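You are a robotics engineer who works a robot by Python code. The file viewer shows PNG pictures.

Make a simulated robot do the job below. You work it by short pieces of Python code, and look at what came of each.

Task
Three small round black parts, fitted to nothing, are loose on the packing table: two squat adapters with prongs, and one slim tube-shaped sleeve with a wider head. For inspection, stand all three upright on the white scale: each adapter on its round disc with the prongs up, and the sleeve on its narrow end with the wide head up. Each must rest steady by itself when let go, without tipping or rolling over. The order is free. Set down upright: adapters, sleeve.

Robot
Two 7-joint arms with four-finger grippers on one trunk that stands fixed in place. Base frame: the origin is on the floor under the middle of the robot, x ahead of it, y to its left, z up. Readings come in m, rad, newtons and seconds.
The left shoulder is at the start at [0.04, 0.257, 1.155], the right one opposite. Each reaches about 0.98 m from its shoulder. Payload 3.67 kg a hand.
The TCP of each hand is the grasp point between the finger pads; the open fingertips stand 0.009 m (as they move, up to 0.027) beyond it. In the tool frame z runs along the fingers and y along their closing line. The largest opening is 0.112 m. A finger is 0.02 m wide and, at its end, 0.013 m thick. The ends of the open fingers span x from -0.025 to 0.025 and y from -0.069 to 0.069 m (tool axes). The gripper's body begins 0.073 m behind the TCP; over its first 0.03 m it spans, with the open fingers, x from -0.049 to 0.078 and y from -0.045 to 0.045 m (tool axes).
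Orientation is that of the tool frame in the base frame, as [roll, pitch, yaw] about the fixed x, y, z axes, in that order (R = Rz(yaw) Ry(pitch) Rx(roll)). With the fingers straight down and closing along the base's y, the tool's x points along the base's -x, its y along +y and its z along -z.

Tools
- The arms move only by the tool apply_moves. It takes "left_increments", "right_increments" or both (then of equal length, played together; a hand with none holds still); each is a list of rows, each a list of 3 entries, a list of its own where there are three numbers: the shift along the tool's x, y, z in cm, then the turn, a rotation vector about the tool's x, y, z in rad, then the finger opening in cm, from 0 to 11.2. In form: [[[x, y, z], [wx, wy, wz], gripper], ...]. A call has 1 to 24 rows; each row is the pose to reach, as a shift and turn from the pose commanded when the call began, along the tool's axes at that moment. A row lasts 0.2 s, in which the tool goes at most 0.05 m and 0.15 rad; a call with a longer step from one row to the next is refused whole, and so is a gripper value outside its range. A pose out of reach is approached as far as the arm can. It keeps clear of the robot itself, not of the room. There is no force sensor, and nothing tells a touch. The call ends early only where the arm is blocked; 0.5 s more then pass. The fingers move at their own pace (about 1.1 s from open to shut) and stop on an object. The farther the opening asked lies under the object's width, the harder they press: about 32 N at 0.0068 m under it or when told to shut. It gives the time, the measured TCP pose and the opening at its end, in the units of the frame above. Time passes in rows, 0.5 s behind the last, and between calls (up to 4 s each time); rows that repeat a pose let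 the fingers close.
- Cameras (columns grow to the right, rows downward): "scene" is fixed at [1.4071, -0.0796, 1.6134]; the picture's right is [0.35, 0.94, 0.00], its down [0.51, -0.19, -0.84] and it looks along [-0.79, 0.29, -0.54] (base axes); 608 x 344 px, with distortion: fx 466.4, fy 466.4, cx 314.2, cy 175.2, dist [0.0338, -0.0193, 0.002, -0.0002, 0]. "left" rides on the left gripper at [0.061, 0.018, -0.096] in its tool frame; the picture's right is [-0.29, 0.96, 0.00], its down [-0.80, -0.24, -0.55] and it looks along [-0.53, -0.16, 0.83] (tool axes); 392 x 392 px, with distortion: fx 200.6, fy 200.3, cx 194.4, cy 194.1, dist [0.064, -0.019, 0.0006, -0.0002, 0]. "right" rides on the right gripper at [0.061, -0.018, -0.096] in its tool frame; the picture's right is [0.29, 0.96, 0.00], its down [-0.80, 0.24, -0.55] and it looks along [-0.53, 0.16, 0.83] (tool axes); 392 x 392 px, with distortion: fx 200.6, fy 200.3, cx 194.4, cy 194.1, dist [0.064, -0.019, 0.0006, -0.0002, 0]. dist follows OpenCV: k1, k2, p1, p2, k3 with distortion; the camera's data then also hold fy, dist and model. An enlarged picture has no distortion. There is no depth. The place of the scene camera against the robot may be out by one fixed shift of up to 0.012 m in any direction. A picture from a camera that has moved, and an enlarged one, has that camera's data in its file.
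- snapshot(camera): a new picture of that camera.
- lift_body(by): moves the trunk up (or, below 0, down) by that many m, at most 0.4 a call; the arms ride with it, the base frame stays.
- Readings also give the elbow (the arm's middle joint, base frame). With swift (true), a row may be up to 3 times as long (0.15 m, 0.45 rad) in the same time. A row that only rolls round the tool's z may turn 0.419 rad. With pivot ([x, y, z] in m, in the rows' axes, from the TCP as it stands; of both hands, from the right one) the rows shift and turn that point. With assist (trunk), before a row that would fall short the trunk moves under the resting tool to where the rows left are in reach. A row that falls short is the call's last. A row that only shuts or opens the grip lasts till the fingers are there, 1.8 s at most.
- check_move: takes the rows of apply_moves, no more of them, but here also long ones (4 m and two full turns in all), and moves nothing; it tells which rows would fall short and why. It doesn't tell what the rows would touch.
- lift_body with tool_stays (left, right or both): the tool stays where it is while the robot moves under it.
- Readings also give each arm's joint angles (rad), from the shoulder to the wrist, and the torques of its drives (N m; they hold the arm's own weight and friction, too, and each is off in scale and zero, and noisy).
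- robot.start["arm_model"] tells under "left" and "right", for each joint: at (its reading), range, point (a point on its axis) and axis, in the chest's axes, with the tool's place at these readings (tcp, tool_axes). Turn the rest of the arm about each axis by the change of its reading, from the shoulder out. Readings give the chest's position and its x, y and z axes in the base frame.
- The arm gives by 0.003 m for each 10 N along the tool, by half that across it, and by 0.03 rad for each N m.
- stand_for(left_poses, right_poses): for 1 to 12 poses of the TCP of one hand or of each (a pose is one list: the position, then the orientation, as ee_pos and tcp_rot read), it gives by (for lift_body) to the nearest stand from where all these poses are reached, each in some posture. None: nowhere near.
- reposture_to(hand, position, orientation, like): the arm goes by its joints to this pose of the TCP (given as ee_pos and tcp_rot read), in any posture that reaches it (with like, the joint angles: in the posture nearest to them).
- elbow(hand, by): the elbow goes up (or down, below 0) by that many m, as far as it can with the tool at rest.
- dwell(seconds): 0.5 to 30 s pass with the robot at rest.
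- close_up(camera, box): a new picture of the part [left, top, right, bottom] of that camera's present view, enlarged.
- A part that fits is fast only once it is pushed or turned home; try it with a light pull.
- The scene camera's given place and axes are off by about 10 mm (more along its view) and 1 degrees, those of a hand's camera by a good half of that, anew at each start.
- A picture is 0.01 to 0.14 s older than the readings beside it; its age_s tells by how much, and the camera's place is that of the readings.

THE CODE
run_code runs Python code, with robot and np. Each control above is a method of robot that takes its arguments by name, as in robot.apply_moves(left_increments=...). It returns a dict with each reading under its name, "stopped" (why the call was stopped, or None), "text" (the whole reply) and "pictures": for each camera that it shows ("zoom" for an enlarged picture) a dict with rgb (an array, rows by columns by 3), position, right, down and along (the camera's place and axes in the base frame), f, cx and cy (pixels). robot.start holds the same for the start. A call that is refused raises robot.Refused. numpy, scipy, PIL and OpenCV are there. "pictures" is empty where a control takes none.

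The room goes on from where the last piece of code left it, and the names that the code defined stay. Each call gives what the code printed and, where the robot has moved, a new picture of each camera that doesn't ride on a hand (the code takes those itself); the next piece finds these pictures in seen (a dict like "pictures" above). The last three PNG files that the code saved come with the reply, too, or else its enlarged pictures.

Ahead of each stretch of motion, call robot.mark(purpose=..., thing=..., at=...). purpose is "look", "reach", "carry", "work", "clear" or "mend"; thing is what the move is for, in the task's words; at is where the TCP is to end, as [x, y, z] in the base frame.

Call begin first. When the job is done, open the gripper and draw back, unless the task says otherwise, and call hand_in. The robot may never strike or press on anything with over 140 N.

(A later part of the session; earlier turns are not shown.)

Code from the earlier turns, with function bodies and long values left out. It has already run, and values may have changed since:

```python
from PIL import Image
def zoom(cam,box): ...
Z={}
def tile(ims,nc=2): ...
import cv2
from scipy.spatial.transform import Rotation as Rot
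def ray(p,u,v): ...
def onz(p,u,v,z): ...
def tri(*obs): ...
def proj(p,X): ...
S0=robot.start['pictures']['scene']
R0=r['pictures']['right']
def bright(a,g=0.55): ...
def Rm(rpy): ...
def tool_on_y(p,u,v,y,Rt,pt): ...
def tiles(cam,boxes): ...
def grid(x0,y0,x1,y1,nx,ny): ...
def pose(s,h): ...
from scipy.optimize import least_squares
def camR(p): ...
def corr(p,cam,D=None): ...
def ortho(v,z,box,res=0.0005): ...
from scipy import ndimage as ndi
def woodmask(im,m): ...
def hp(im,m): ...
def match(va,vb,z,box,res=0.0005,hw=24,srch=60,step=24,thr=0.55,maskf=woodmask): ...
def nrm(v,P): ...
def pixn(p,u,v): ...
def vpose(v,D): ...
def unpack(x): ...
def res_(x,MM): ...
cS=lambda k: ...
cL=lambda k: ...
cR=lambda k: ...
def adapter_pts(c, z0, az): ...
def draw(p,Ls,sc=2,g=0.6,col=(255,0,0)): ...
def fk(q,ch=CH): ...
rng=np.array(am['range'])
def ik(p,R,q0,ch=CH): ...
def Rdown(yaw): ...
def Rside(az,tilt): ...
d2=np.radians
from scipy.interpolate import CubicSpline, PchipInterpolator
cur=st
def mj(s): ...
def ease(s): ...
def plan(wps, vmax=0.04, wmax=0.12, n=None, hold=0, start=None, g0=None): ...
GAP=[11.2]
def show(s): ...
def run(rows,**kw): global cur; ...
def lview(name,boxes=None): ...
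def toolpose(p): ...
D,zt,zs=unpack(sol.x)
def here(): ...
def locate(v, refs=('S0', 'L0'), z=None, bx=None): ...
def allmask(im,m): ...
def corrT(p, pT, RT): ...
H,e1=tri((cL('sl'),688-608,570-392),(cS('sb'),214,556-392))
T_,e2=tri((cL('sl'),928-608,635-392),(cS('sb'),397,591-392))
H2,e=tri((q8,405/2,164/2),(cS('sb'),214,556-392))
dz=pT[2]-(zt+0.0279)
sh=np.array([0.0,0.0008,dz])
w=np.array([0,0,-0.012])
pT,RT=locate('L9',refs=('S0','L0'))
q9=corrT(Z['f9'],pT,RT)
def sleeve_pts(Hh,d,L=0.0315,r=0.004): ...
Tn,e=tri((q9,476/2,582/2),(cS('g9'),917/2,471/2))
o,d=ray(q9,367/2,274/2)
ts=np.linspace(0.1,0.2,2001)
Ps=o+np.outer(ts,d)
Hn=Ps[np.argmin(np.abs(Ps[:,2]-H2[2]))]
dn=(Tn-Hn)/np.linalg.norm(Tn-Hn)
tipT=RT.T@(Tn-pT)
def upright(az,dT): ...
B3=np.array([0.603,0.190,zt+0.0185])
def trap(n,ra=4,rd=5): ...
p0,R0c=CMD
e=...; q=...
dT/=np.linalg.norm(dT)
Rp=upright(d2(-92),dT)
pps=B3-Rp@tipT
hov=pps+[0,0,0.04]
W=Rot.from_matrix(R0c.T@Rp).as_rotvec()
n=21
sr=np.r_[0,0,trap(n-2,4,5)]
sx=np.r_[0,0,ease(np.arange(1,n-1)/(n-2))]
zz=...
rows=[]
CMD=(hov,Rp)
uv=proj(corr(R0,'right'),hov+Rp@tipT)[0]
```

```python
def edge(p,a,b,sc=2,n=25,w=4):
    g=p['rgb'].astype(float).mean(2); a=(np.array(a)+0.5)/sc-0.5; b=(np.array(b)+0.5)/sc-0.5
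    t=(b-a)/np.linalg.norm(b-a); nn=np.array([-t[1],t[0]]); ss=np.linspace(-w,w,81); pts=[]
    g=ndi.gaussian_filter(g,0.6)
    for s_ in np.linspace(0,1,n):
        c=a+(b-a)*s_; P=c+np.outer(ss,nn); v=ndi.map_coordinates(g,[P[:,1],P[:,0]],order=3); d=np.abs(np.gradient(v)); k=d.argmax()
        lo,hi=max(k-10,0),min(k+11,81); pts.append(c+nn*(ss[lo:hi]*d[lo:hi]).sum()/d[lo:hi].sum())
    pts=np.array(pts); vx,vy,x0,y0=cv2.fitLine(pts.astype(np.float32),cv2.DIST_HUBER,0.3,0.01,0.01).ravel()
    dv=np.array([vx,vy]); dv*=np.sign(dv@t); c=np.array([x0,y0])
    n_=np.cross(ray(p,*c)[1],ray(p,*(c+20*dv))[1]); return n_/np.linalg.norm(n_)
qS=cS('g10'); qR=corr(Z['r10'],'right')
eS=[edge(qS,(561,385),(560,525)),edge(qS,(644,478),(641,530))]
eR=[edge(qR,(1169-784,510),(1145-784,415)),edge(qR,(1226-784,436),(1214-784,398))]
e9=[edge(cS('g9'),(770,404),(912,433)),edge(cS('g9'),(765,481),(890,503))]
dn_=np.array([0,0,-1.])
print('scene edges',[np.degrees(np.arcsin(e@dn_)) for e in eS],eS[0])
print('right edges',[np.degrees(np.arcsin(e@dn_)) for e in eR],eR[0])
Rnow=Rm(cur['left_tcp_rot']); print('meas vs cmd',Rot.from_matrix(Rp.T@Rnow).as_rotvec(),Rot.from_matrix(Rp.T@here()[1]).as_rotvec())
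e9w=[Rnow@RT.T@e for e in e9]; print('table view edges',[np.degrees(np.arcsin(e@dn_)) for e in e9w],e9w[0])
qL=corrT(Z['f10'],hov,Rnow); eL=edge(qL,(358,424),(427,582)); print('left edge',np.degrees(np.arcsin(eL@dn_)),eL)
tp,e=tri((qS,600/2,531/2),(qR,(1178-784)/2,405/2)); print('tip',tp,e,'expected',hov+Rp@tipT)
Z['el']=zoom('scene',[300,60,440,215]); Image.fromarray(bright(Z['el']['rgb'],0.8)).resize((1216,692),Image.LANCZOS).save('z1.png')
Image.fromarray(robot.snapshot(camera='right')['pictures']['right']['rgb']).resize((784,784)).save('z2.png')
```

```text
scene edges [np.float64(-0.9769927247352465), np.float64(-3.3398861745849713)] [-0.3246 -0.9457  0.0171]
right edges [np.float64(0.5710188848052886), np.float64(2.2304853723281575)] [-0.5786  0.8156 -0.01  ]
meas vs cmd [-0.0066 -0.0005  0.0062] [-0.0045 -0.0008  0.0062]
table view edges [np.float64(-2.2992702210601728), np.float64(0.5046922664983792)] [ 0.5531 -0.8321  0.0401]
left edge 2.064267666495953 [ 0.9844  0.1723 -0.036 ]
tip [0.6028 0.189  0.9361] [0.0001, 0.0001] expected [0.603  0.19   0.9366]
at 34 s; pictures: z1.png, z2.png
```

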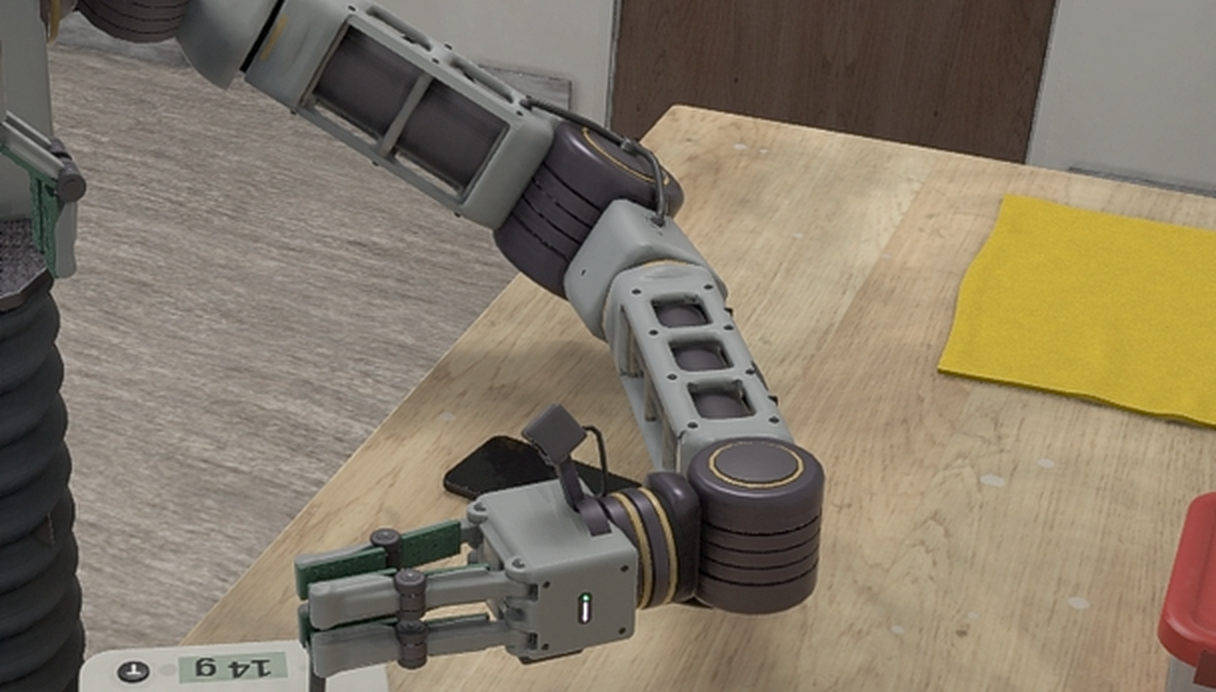

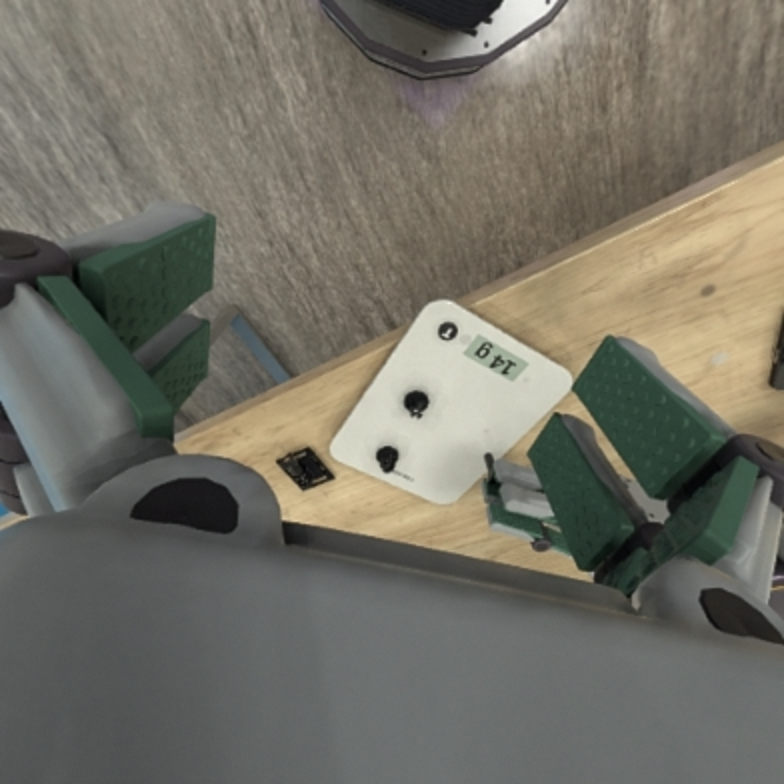

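```python
A=np.array([[-0.325,-0.946],[-0.579,0.816],[0.553,-0.832],[0.984,0.172]]); b=np.array([0.0377,-0.0244,0.0157,-0.015])
dl=np.linalg.lstsq(A,b,rcond=None)[0]; print(dl,A@dl-b)
v=np.r_[dl,-1]; v/=np.linalg.norm(v); ax=np.cross(v,[0,0,-1.]); dR=Rot.from_rotvec(ax).as_matrix()
Rp2=dR@Rp; tipC=Rp.T@(tp-hov); print(tipC)
fin=np.r_[tp[:2],zs]-Rp2@tipC; print(fin,Rp2[:,2])
qn=np.array(cur['left_joint angles']); ch=np.array(cur['chest position'])
pm,Rmod,pts=fk(qn,ch); print(pm,pts[3],pts[5]); off=pm-hov
def ik_el(p,R,q0,ez):
    def f(q):
        a,b_,P=fk(q,ch); return np.r_[(a-p)*10,Rot.from_matrix(R.T@b_).as_rotvec()*3,(P[3][2]-ez)*1.0]
    s=least_squares(f,q0,bounds=(rng[:,0],rng[:,1])); return s.x
print('min norm',fk(ik(fin+off,Rp2,qn,ch)[0],ch)[2][[3,5]])
for ez in (0.98,1.0,1.02,1.04):
    for nm,p,R in (('hov',hov,Rp),('fin',fin,Rp2)):
        q=ik_el(p+off,R,qn,ez); print(nm,ez,q.round(2),fk(q,ch)[2][3])
```

```text
[-0.0113 -0.0335] [-0.0024  0.0037  0.0059 -0.0019]
[-0.0483  0.0007  0.0239]
[0.603  0.2097 0.9461] [-0.0341 -0.9973 -0.0658]
[0.5996 0.2085 0.9903] [0.2169 0.5158 0.9928] [0.6083 0.4297 0.9982]
min norm [[0.2151 0.5115 0.9843]
 [0.6066 0.4277 0.9658]]
hov 0.98 [ 0.68  0.86 -0.62  1.42  2.53 -1.34  1.65] [0.2148 0.5089 0.98  ]
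fin 0.98 [ 0.68  0.86 -0.7   1.38  2.53 -1.33  1.57] [0.2144 0.5091 0.98  ]
hov 1.0 [ 0.75  0.91 -0.76  1.42  2.62 -1.31  1.6 ] [0.2169 0.5202 1.    ]
fin 1.0 [ 0.76  0.91 -0.84  1.38  2.63 -1.3   1.51] [0.218  0.5194 1.    ]
hov 1.02 [ 0.84  0.96 -0.9   1.42  2.72 -1.28  1.54] [0.2197 0.529  1.02  ]
fin 1.02 [ 0.86  0.96 -0.99  1.38  2.73 -1.27  1.45] [0.2222 0.5273 1.02  ]
hov 1.04 [ 0.94  1.   -1.05  1.42  2.81 -1.26  1.48] [0.2231 0.5357 1.04  ]
fin 1.04 [ 0.96  0.99 -1.15  1.38  2.83 -1.25  1.4 ] [0.2271 0.5331 1.04  ]
at 34 s; pictures: none, as the robot has not moved
```

```python
robot.mark(purpose='carry',thing='sleeve',at=list(map(float,fin)))
cur=robot.elbow(hand='left',by=0.035); show(cur); print(cur['text'][:200])
tg=fin+[0,0,0.002]
if cur['left_elbow'][2]>1.01:
    GAP[0]=0.9
    rows,path=plan([(tg,Rp2,0.9)],start=CMD,n=6)
    run(rows); CMD=(tg,Rp2); print(tg,here()[0])
def look_sleeve(tag,P):
    uv=proj(corr(S0,'scene'),P)[0]; Z['g'+tag]=zoom('scene',[int(uv[0]-28),int(uv[1]-24),int(uv[0]+28),int(uv[1]+8)])
    uv=proj(corr(R0,'right'),P)[0]; Z['r'+tag]=zoom('right',[int(uv[0]-20),int(uv[1]-20),int(uv[0]+20),int(uv[1]+20)])
    Z['d'+tag]=zoom('right',[200,150,290,240]); Z['f'+tag]=zoom('left',[165,160,245,240])
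    Ls=sleeve_pts(P+[0,0,0.031],np.array([0,0,-1.]),0.031,0.0039)[3:]
    Image.fromarray(tile([draw(corr(Z['r'+tag],'right'),Ls,2),tile([bright(Z['f'+tag]['rgb']),Z['d'+tag]['rgb']],1)])[:,:1176]).save('z1.png')
    Image.fromarray(draw(cS('g'+tag),Ls,2,0.6)).save('z2.png')
look_sleeve('11',np.r_[tp[:2],zs+0.002])
```

```text
t 35.1 stopped None pos [0.6033, 0.2128, 0.9853] rot [-2.579, -1.529, -2.174] gap 0.0145 
 q [0.859, 0.965, -0.93, 1.412, 2.735, -1.283, 1.517] elbow [0.2231, 0.5334, 1.0246] chest [0.0061, 0.0013, 1.1537] 
 tau [20.56, 7.35, 12.28, 4.07, 1.71, -0.1, -0.09] right [0.4271, 0.0429, 1.1261]
t: 35.1
left_ee_pos: [0.6033, 0.2128, 0.9853]
left_tcp_rot: [-2.579, -1.529, -2.174]
left_finger_gap: 0.0145
left_joint angles: [0.859, 0.965, -0.93, 1.412, 2.735, -1.283, 1.517]
left_joint torques: [
rows 6 max step cm 0.93 rad 0.009
t 36.5 stopped None pos [0.602, 0.2092, 0.9483] rot [-2.674, -1.5, -2.077] gap 0.0145 
 q [0.728, 0.89, -0.777, 1.377, 2.588, -1.321, 1.527] elbow [0.2137, 0.5115, 0.9912] chest [0.0062, 0.0012, 1.1533] 
 tau [21.16, 8.14, 11.11, 5.59, 1.84, -0.07, -0.08] right [0.4272, 0.0428, 1.126]
[0.603  0.2097 0.9481] [0.6013 0.2079 0.9492]
at 37 s; pictures: scene, z1.png, z2.png
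```

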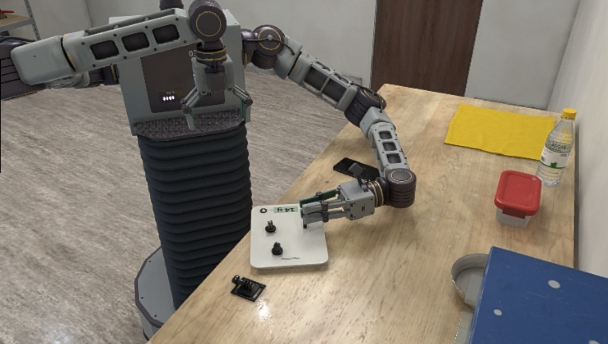

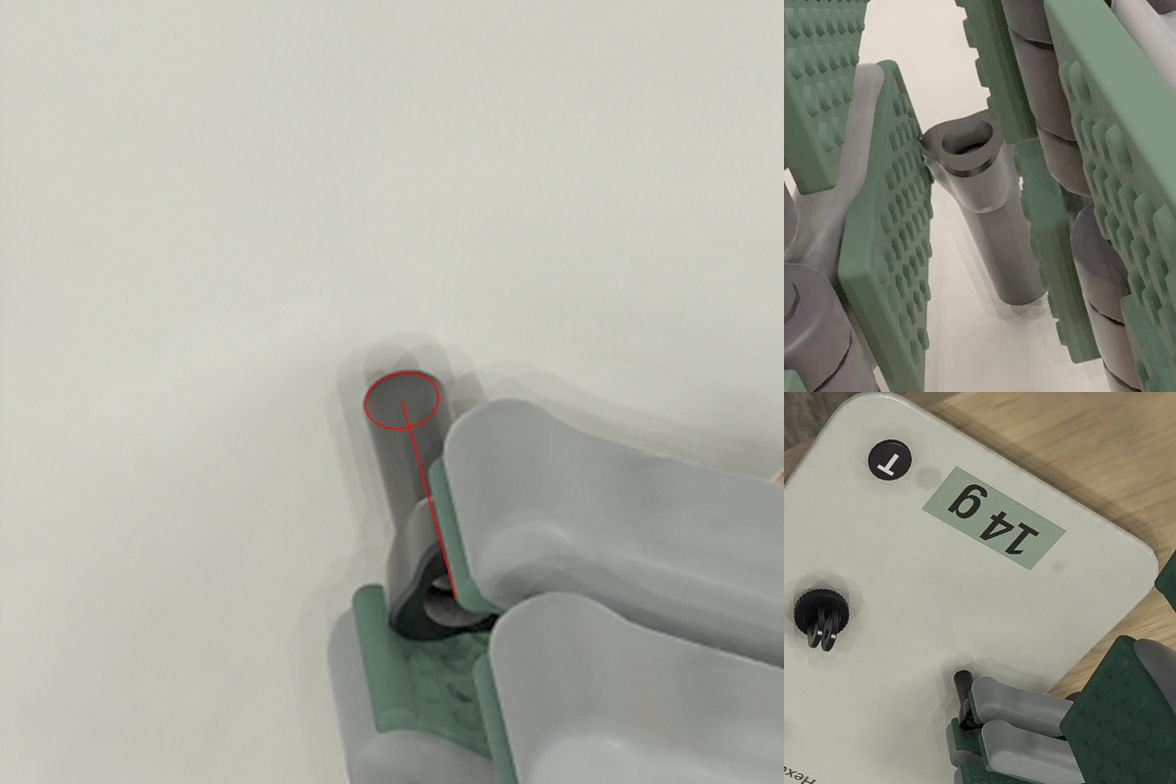

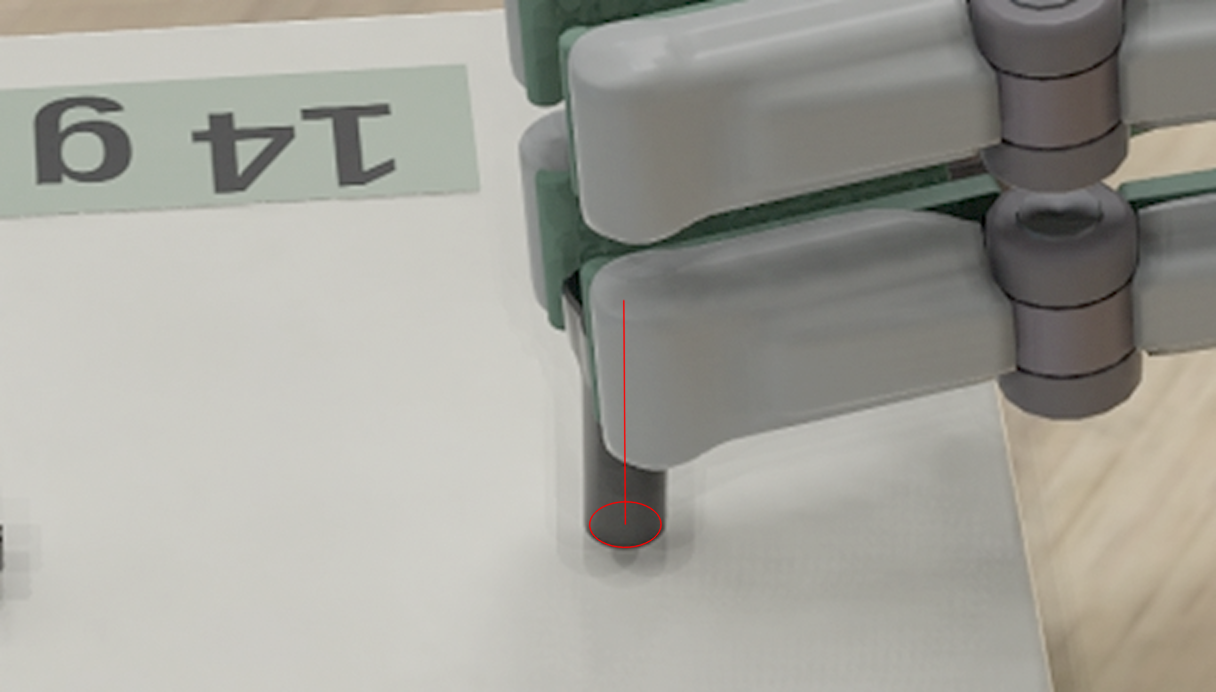

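```python
qS=cS('g11'); qR=corr(Z['r11'],'right')
eS=[edge(qS,(583,395),(585,520)),edge(qS,(666,475),(664,522))]
eR=[edge(qR,(391,515),(366,412)),edge(qR,(448,420),(441,395))]
print('scene edges',[np.degrees(np.arcsin(e@dn_)) for e in eS]); print('right edges',[np.degrees(np.arcsin(e@dn_)) for e in eR])
sh=Rp2.T@np.array([0,0,-0.0021])
robot.mark(purpose='carry',thing='sleeve',at=list(map(float,fin)))
run([[list(map(float,sh*60)),[0,0,0],0.9],[list(map(float,sh*100)),[0,0,0],0.9]]); CMD=(CMD[0]+[0,0,-0.0021],Rp2)
look_sleeve('12',np.r_[tp[:2],zs])
```

```text
scene edges [np.float64(0.053810154782180354), np.float64(-1.0774682079503513)]
right edges [np.float64(0.037272264206012526), np.float64(-2.6151582111160283)]
t 37.3 stopped None pos [0.602, 0.2094, 0.947] rot [-2.685, -1.503, -2.068] gap 0.0145 
 q [0.693, 0.866, -0.716, 1.379, 2.543, -1.333, 1.552] elbow [0.2166, 0.5102, 0.9833] chest [0.0063, 0.0015, 1.153] 
 tau [21.16, 9.47, 10.86, 6.12, 1.74, -0.03, -0.13] right [0.4273, 0.0428, 1.1263]
at 37 s; pictures: scene, z1.png, z2.png
```

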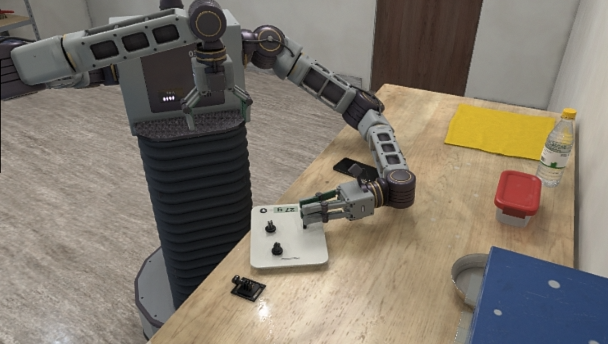

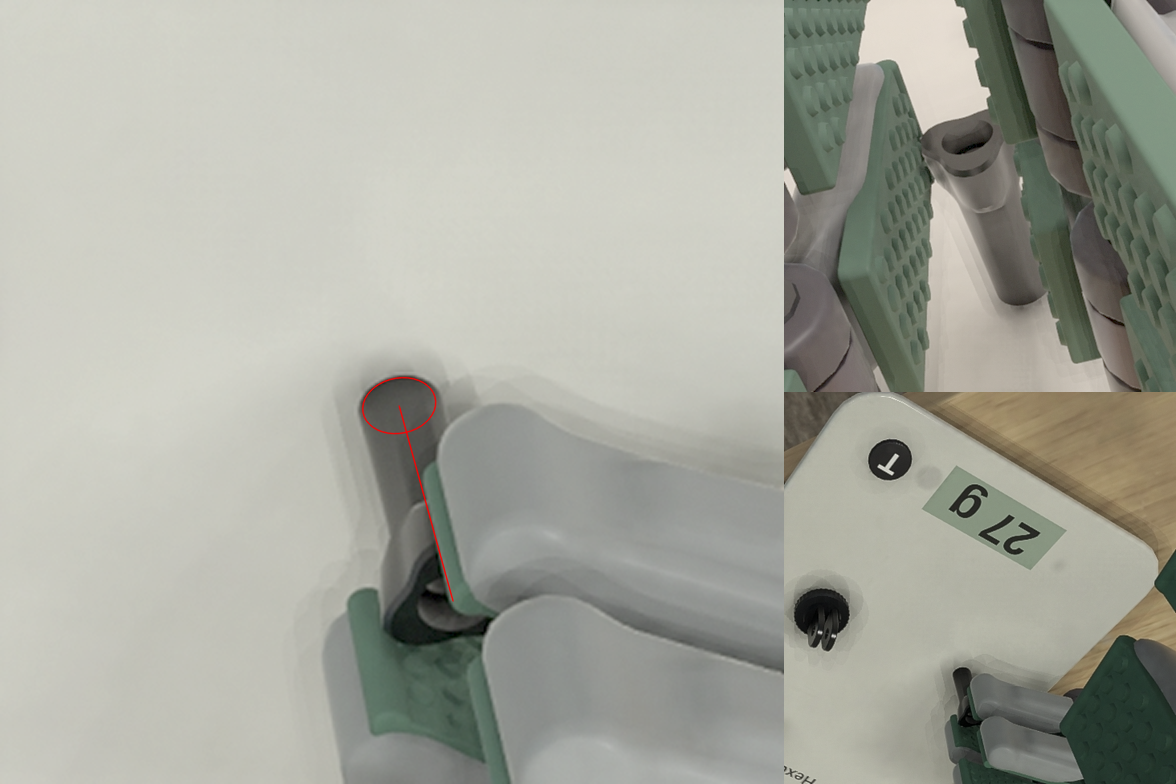

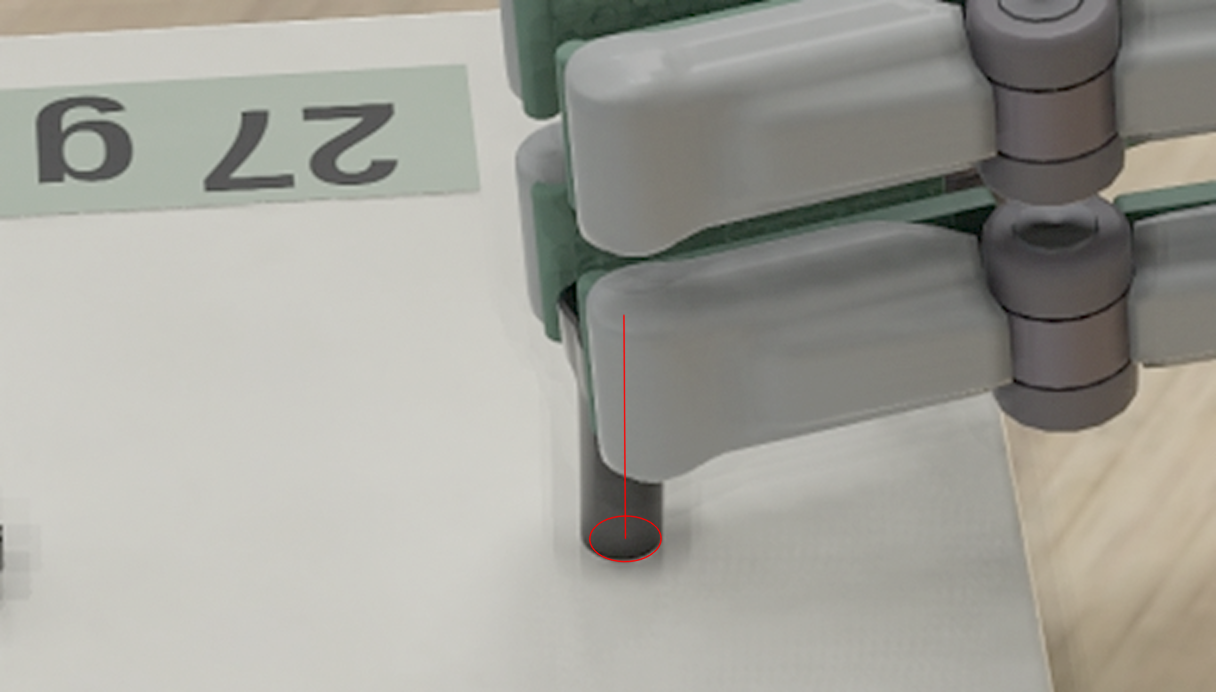

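```python
robot.mark(purpose='clear',thing='sleeve',at=list(map(float,CMD[0])))
run([[[0,0,0],[0,0,0],1.8],[[0,0,0],[0,0,0],4.0]])
look_sleeve('13',np.r_[tp[:2],zs])
```

```text
t 38.6 stopped None pos [0.6035, 0.2092, 0.9472] rot [-2.709, -1.494, -2.045] gap 0.0398 
 q [0.698, 0.867, -0.717, 1.377, 2.539, -1.335, 1.553] elbow [0.2155, 0.5104, 0.9834] chest [0.0063, 0.0015, 1.1531] 
 tau [20.07, 8.96, 11.2, 5.93, 1.76, 0.11, -0.14] right [0.4272, 0.0429, 1.1262]
at 39 s; pictures: scene, z1.png, z2.png
```

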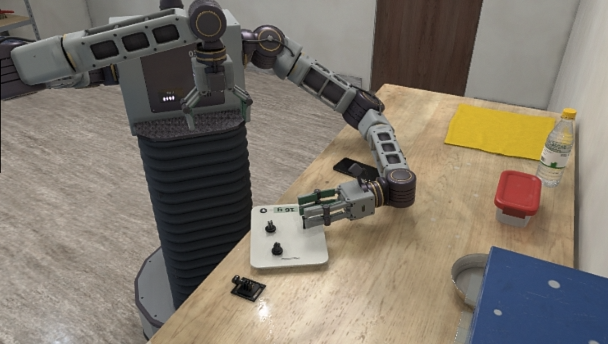

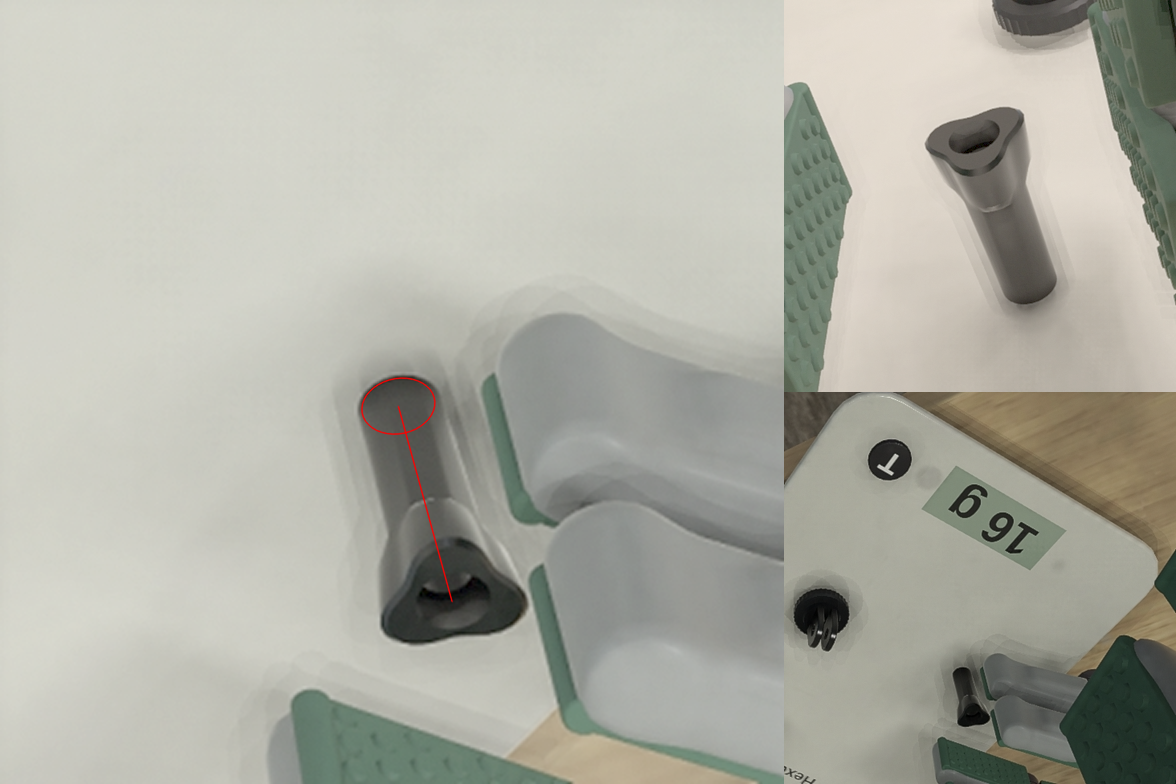

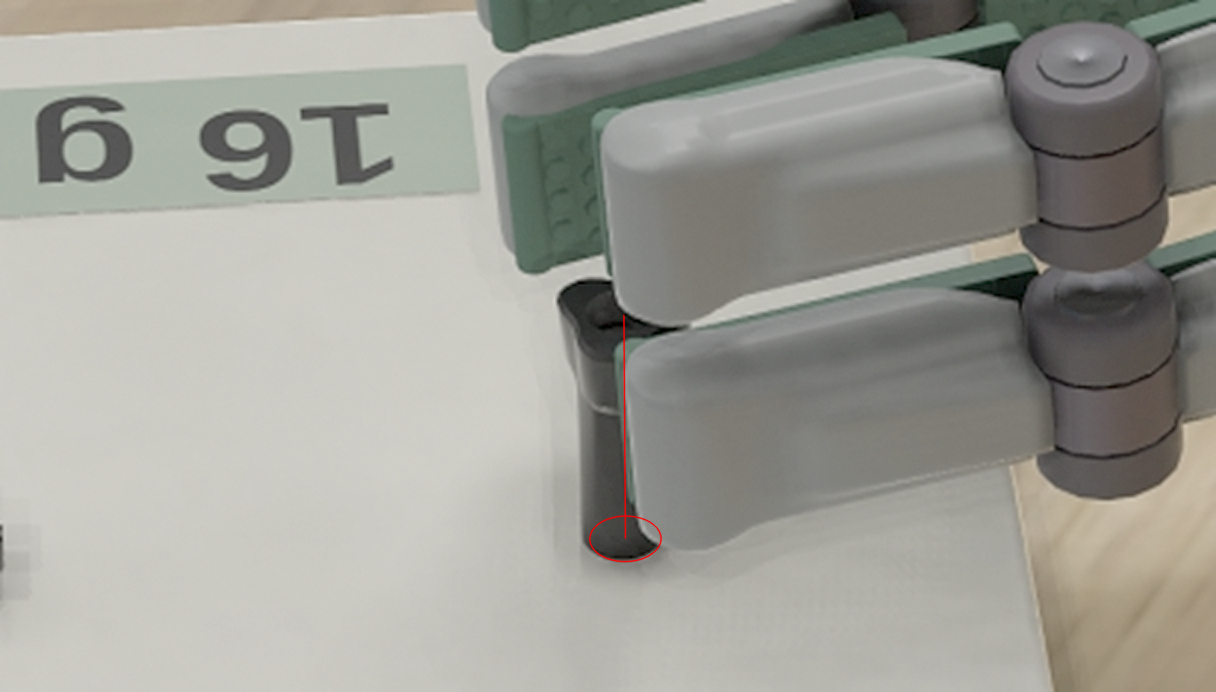

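```python
end=CMD[0]-0.08*Rp2[:,2]+[0,0,0.12]
rows,path=plan([(CMD[0]-0.02*Rp2[:,2]+[0,0,0.025],Rp2,4.8),(end,Rp2,11.2)],start=CMD,vmax=0.035)
print(robot.check_move(left_increments=rows)['text'])
robot.mark(purpose='clear',thing='sleeve',at=list(map(float,end)))
run(rows); CMD=(end,Rp2)
Z['e1']=zoom('scene',[240,195,345,275]); Z['e2']=zoom('right',[170,140,290,260]); Z['e3']=zoom('scene',[335,105,410,150]); Z['e4']=zoom('scene',[215,260,290,305])
Image.fromarray(tile([Z['e1']['rgb'],Z['e2']['rgb']])).resize((1824,588),Image.LANCZOS).save('z1.png')
Image.fromarray(tile([Z['clu']['rgb'],Z['e3']['rgb'],Z['board']['rgb'],Z['e4']['rgb']])).save('z2.png')
```

```text
rows 8 max step cm 2.85 rad 0.0
every row is in reach
t 40.6 stopped None pos [0.6032, 0.2884, 1.0741] rot [-2.78, -1.498, -1.965] gap 0.1122 
 q [0.787, 0.955, -0.546, 1.374, 2.557, -1.484, 1.77] elbow [0.2135, 0.533, 1.0217] chest [0.0063, 0.0019, 1.1535] 
 tau [20.25, 10.5, 11.12, 5.41, 1.73, 0.5, -0.1] right [0.4272, 0.0429, 1.1262]
at 41 s; pictures: scene, z1.png, z2.png
```

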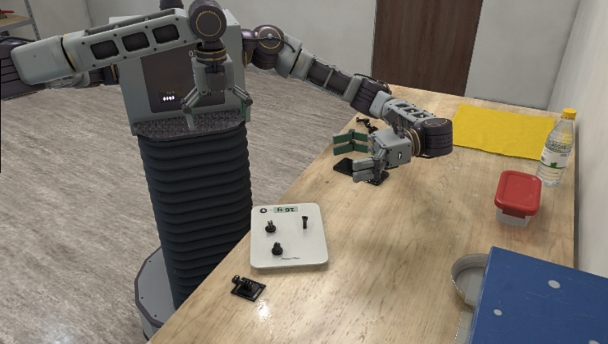

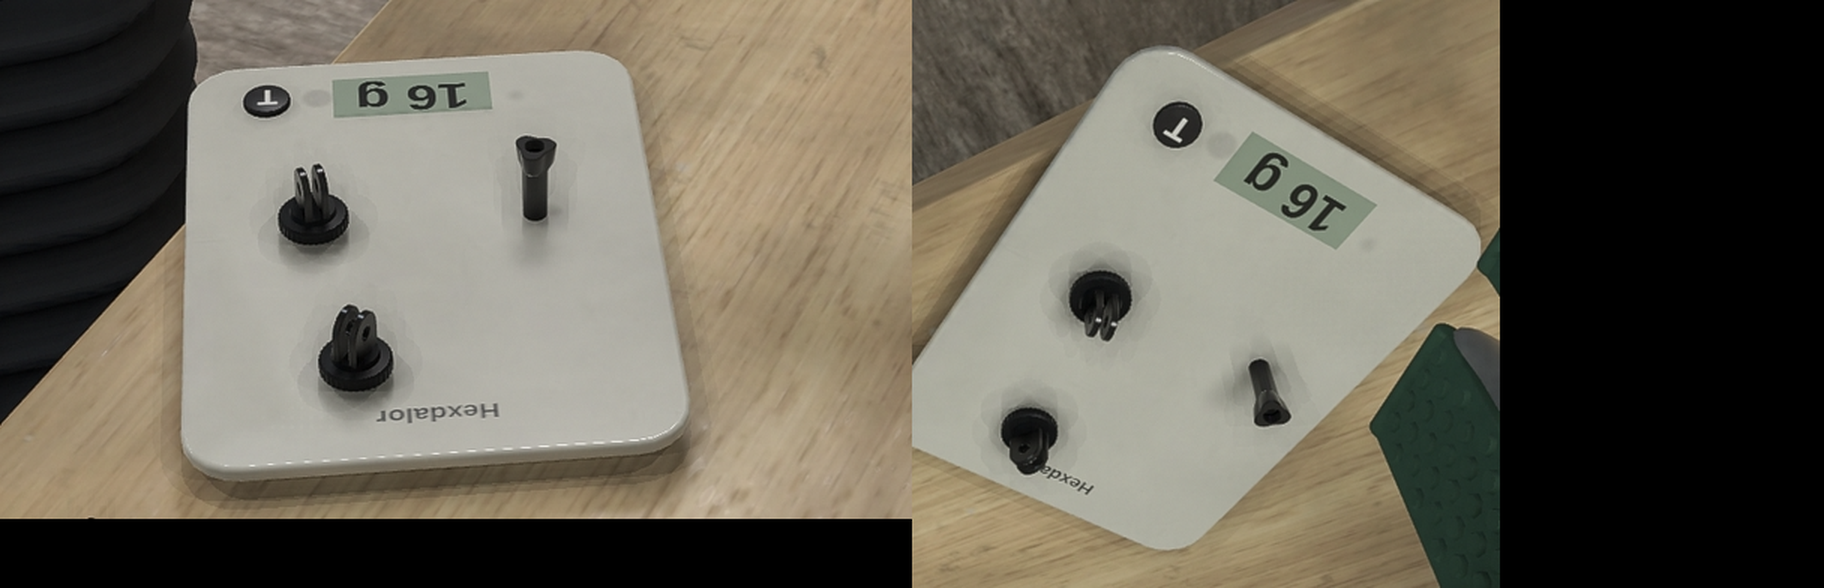

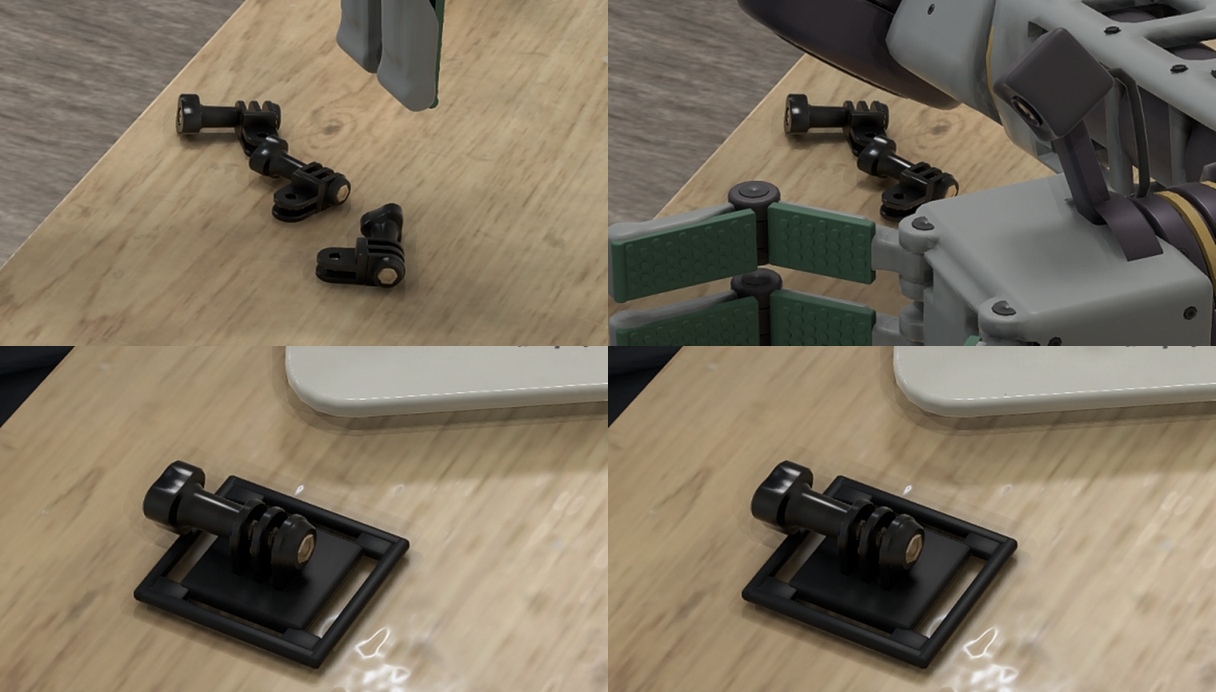

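Request:
hand_in()

```text
Handed in.
```

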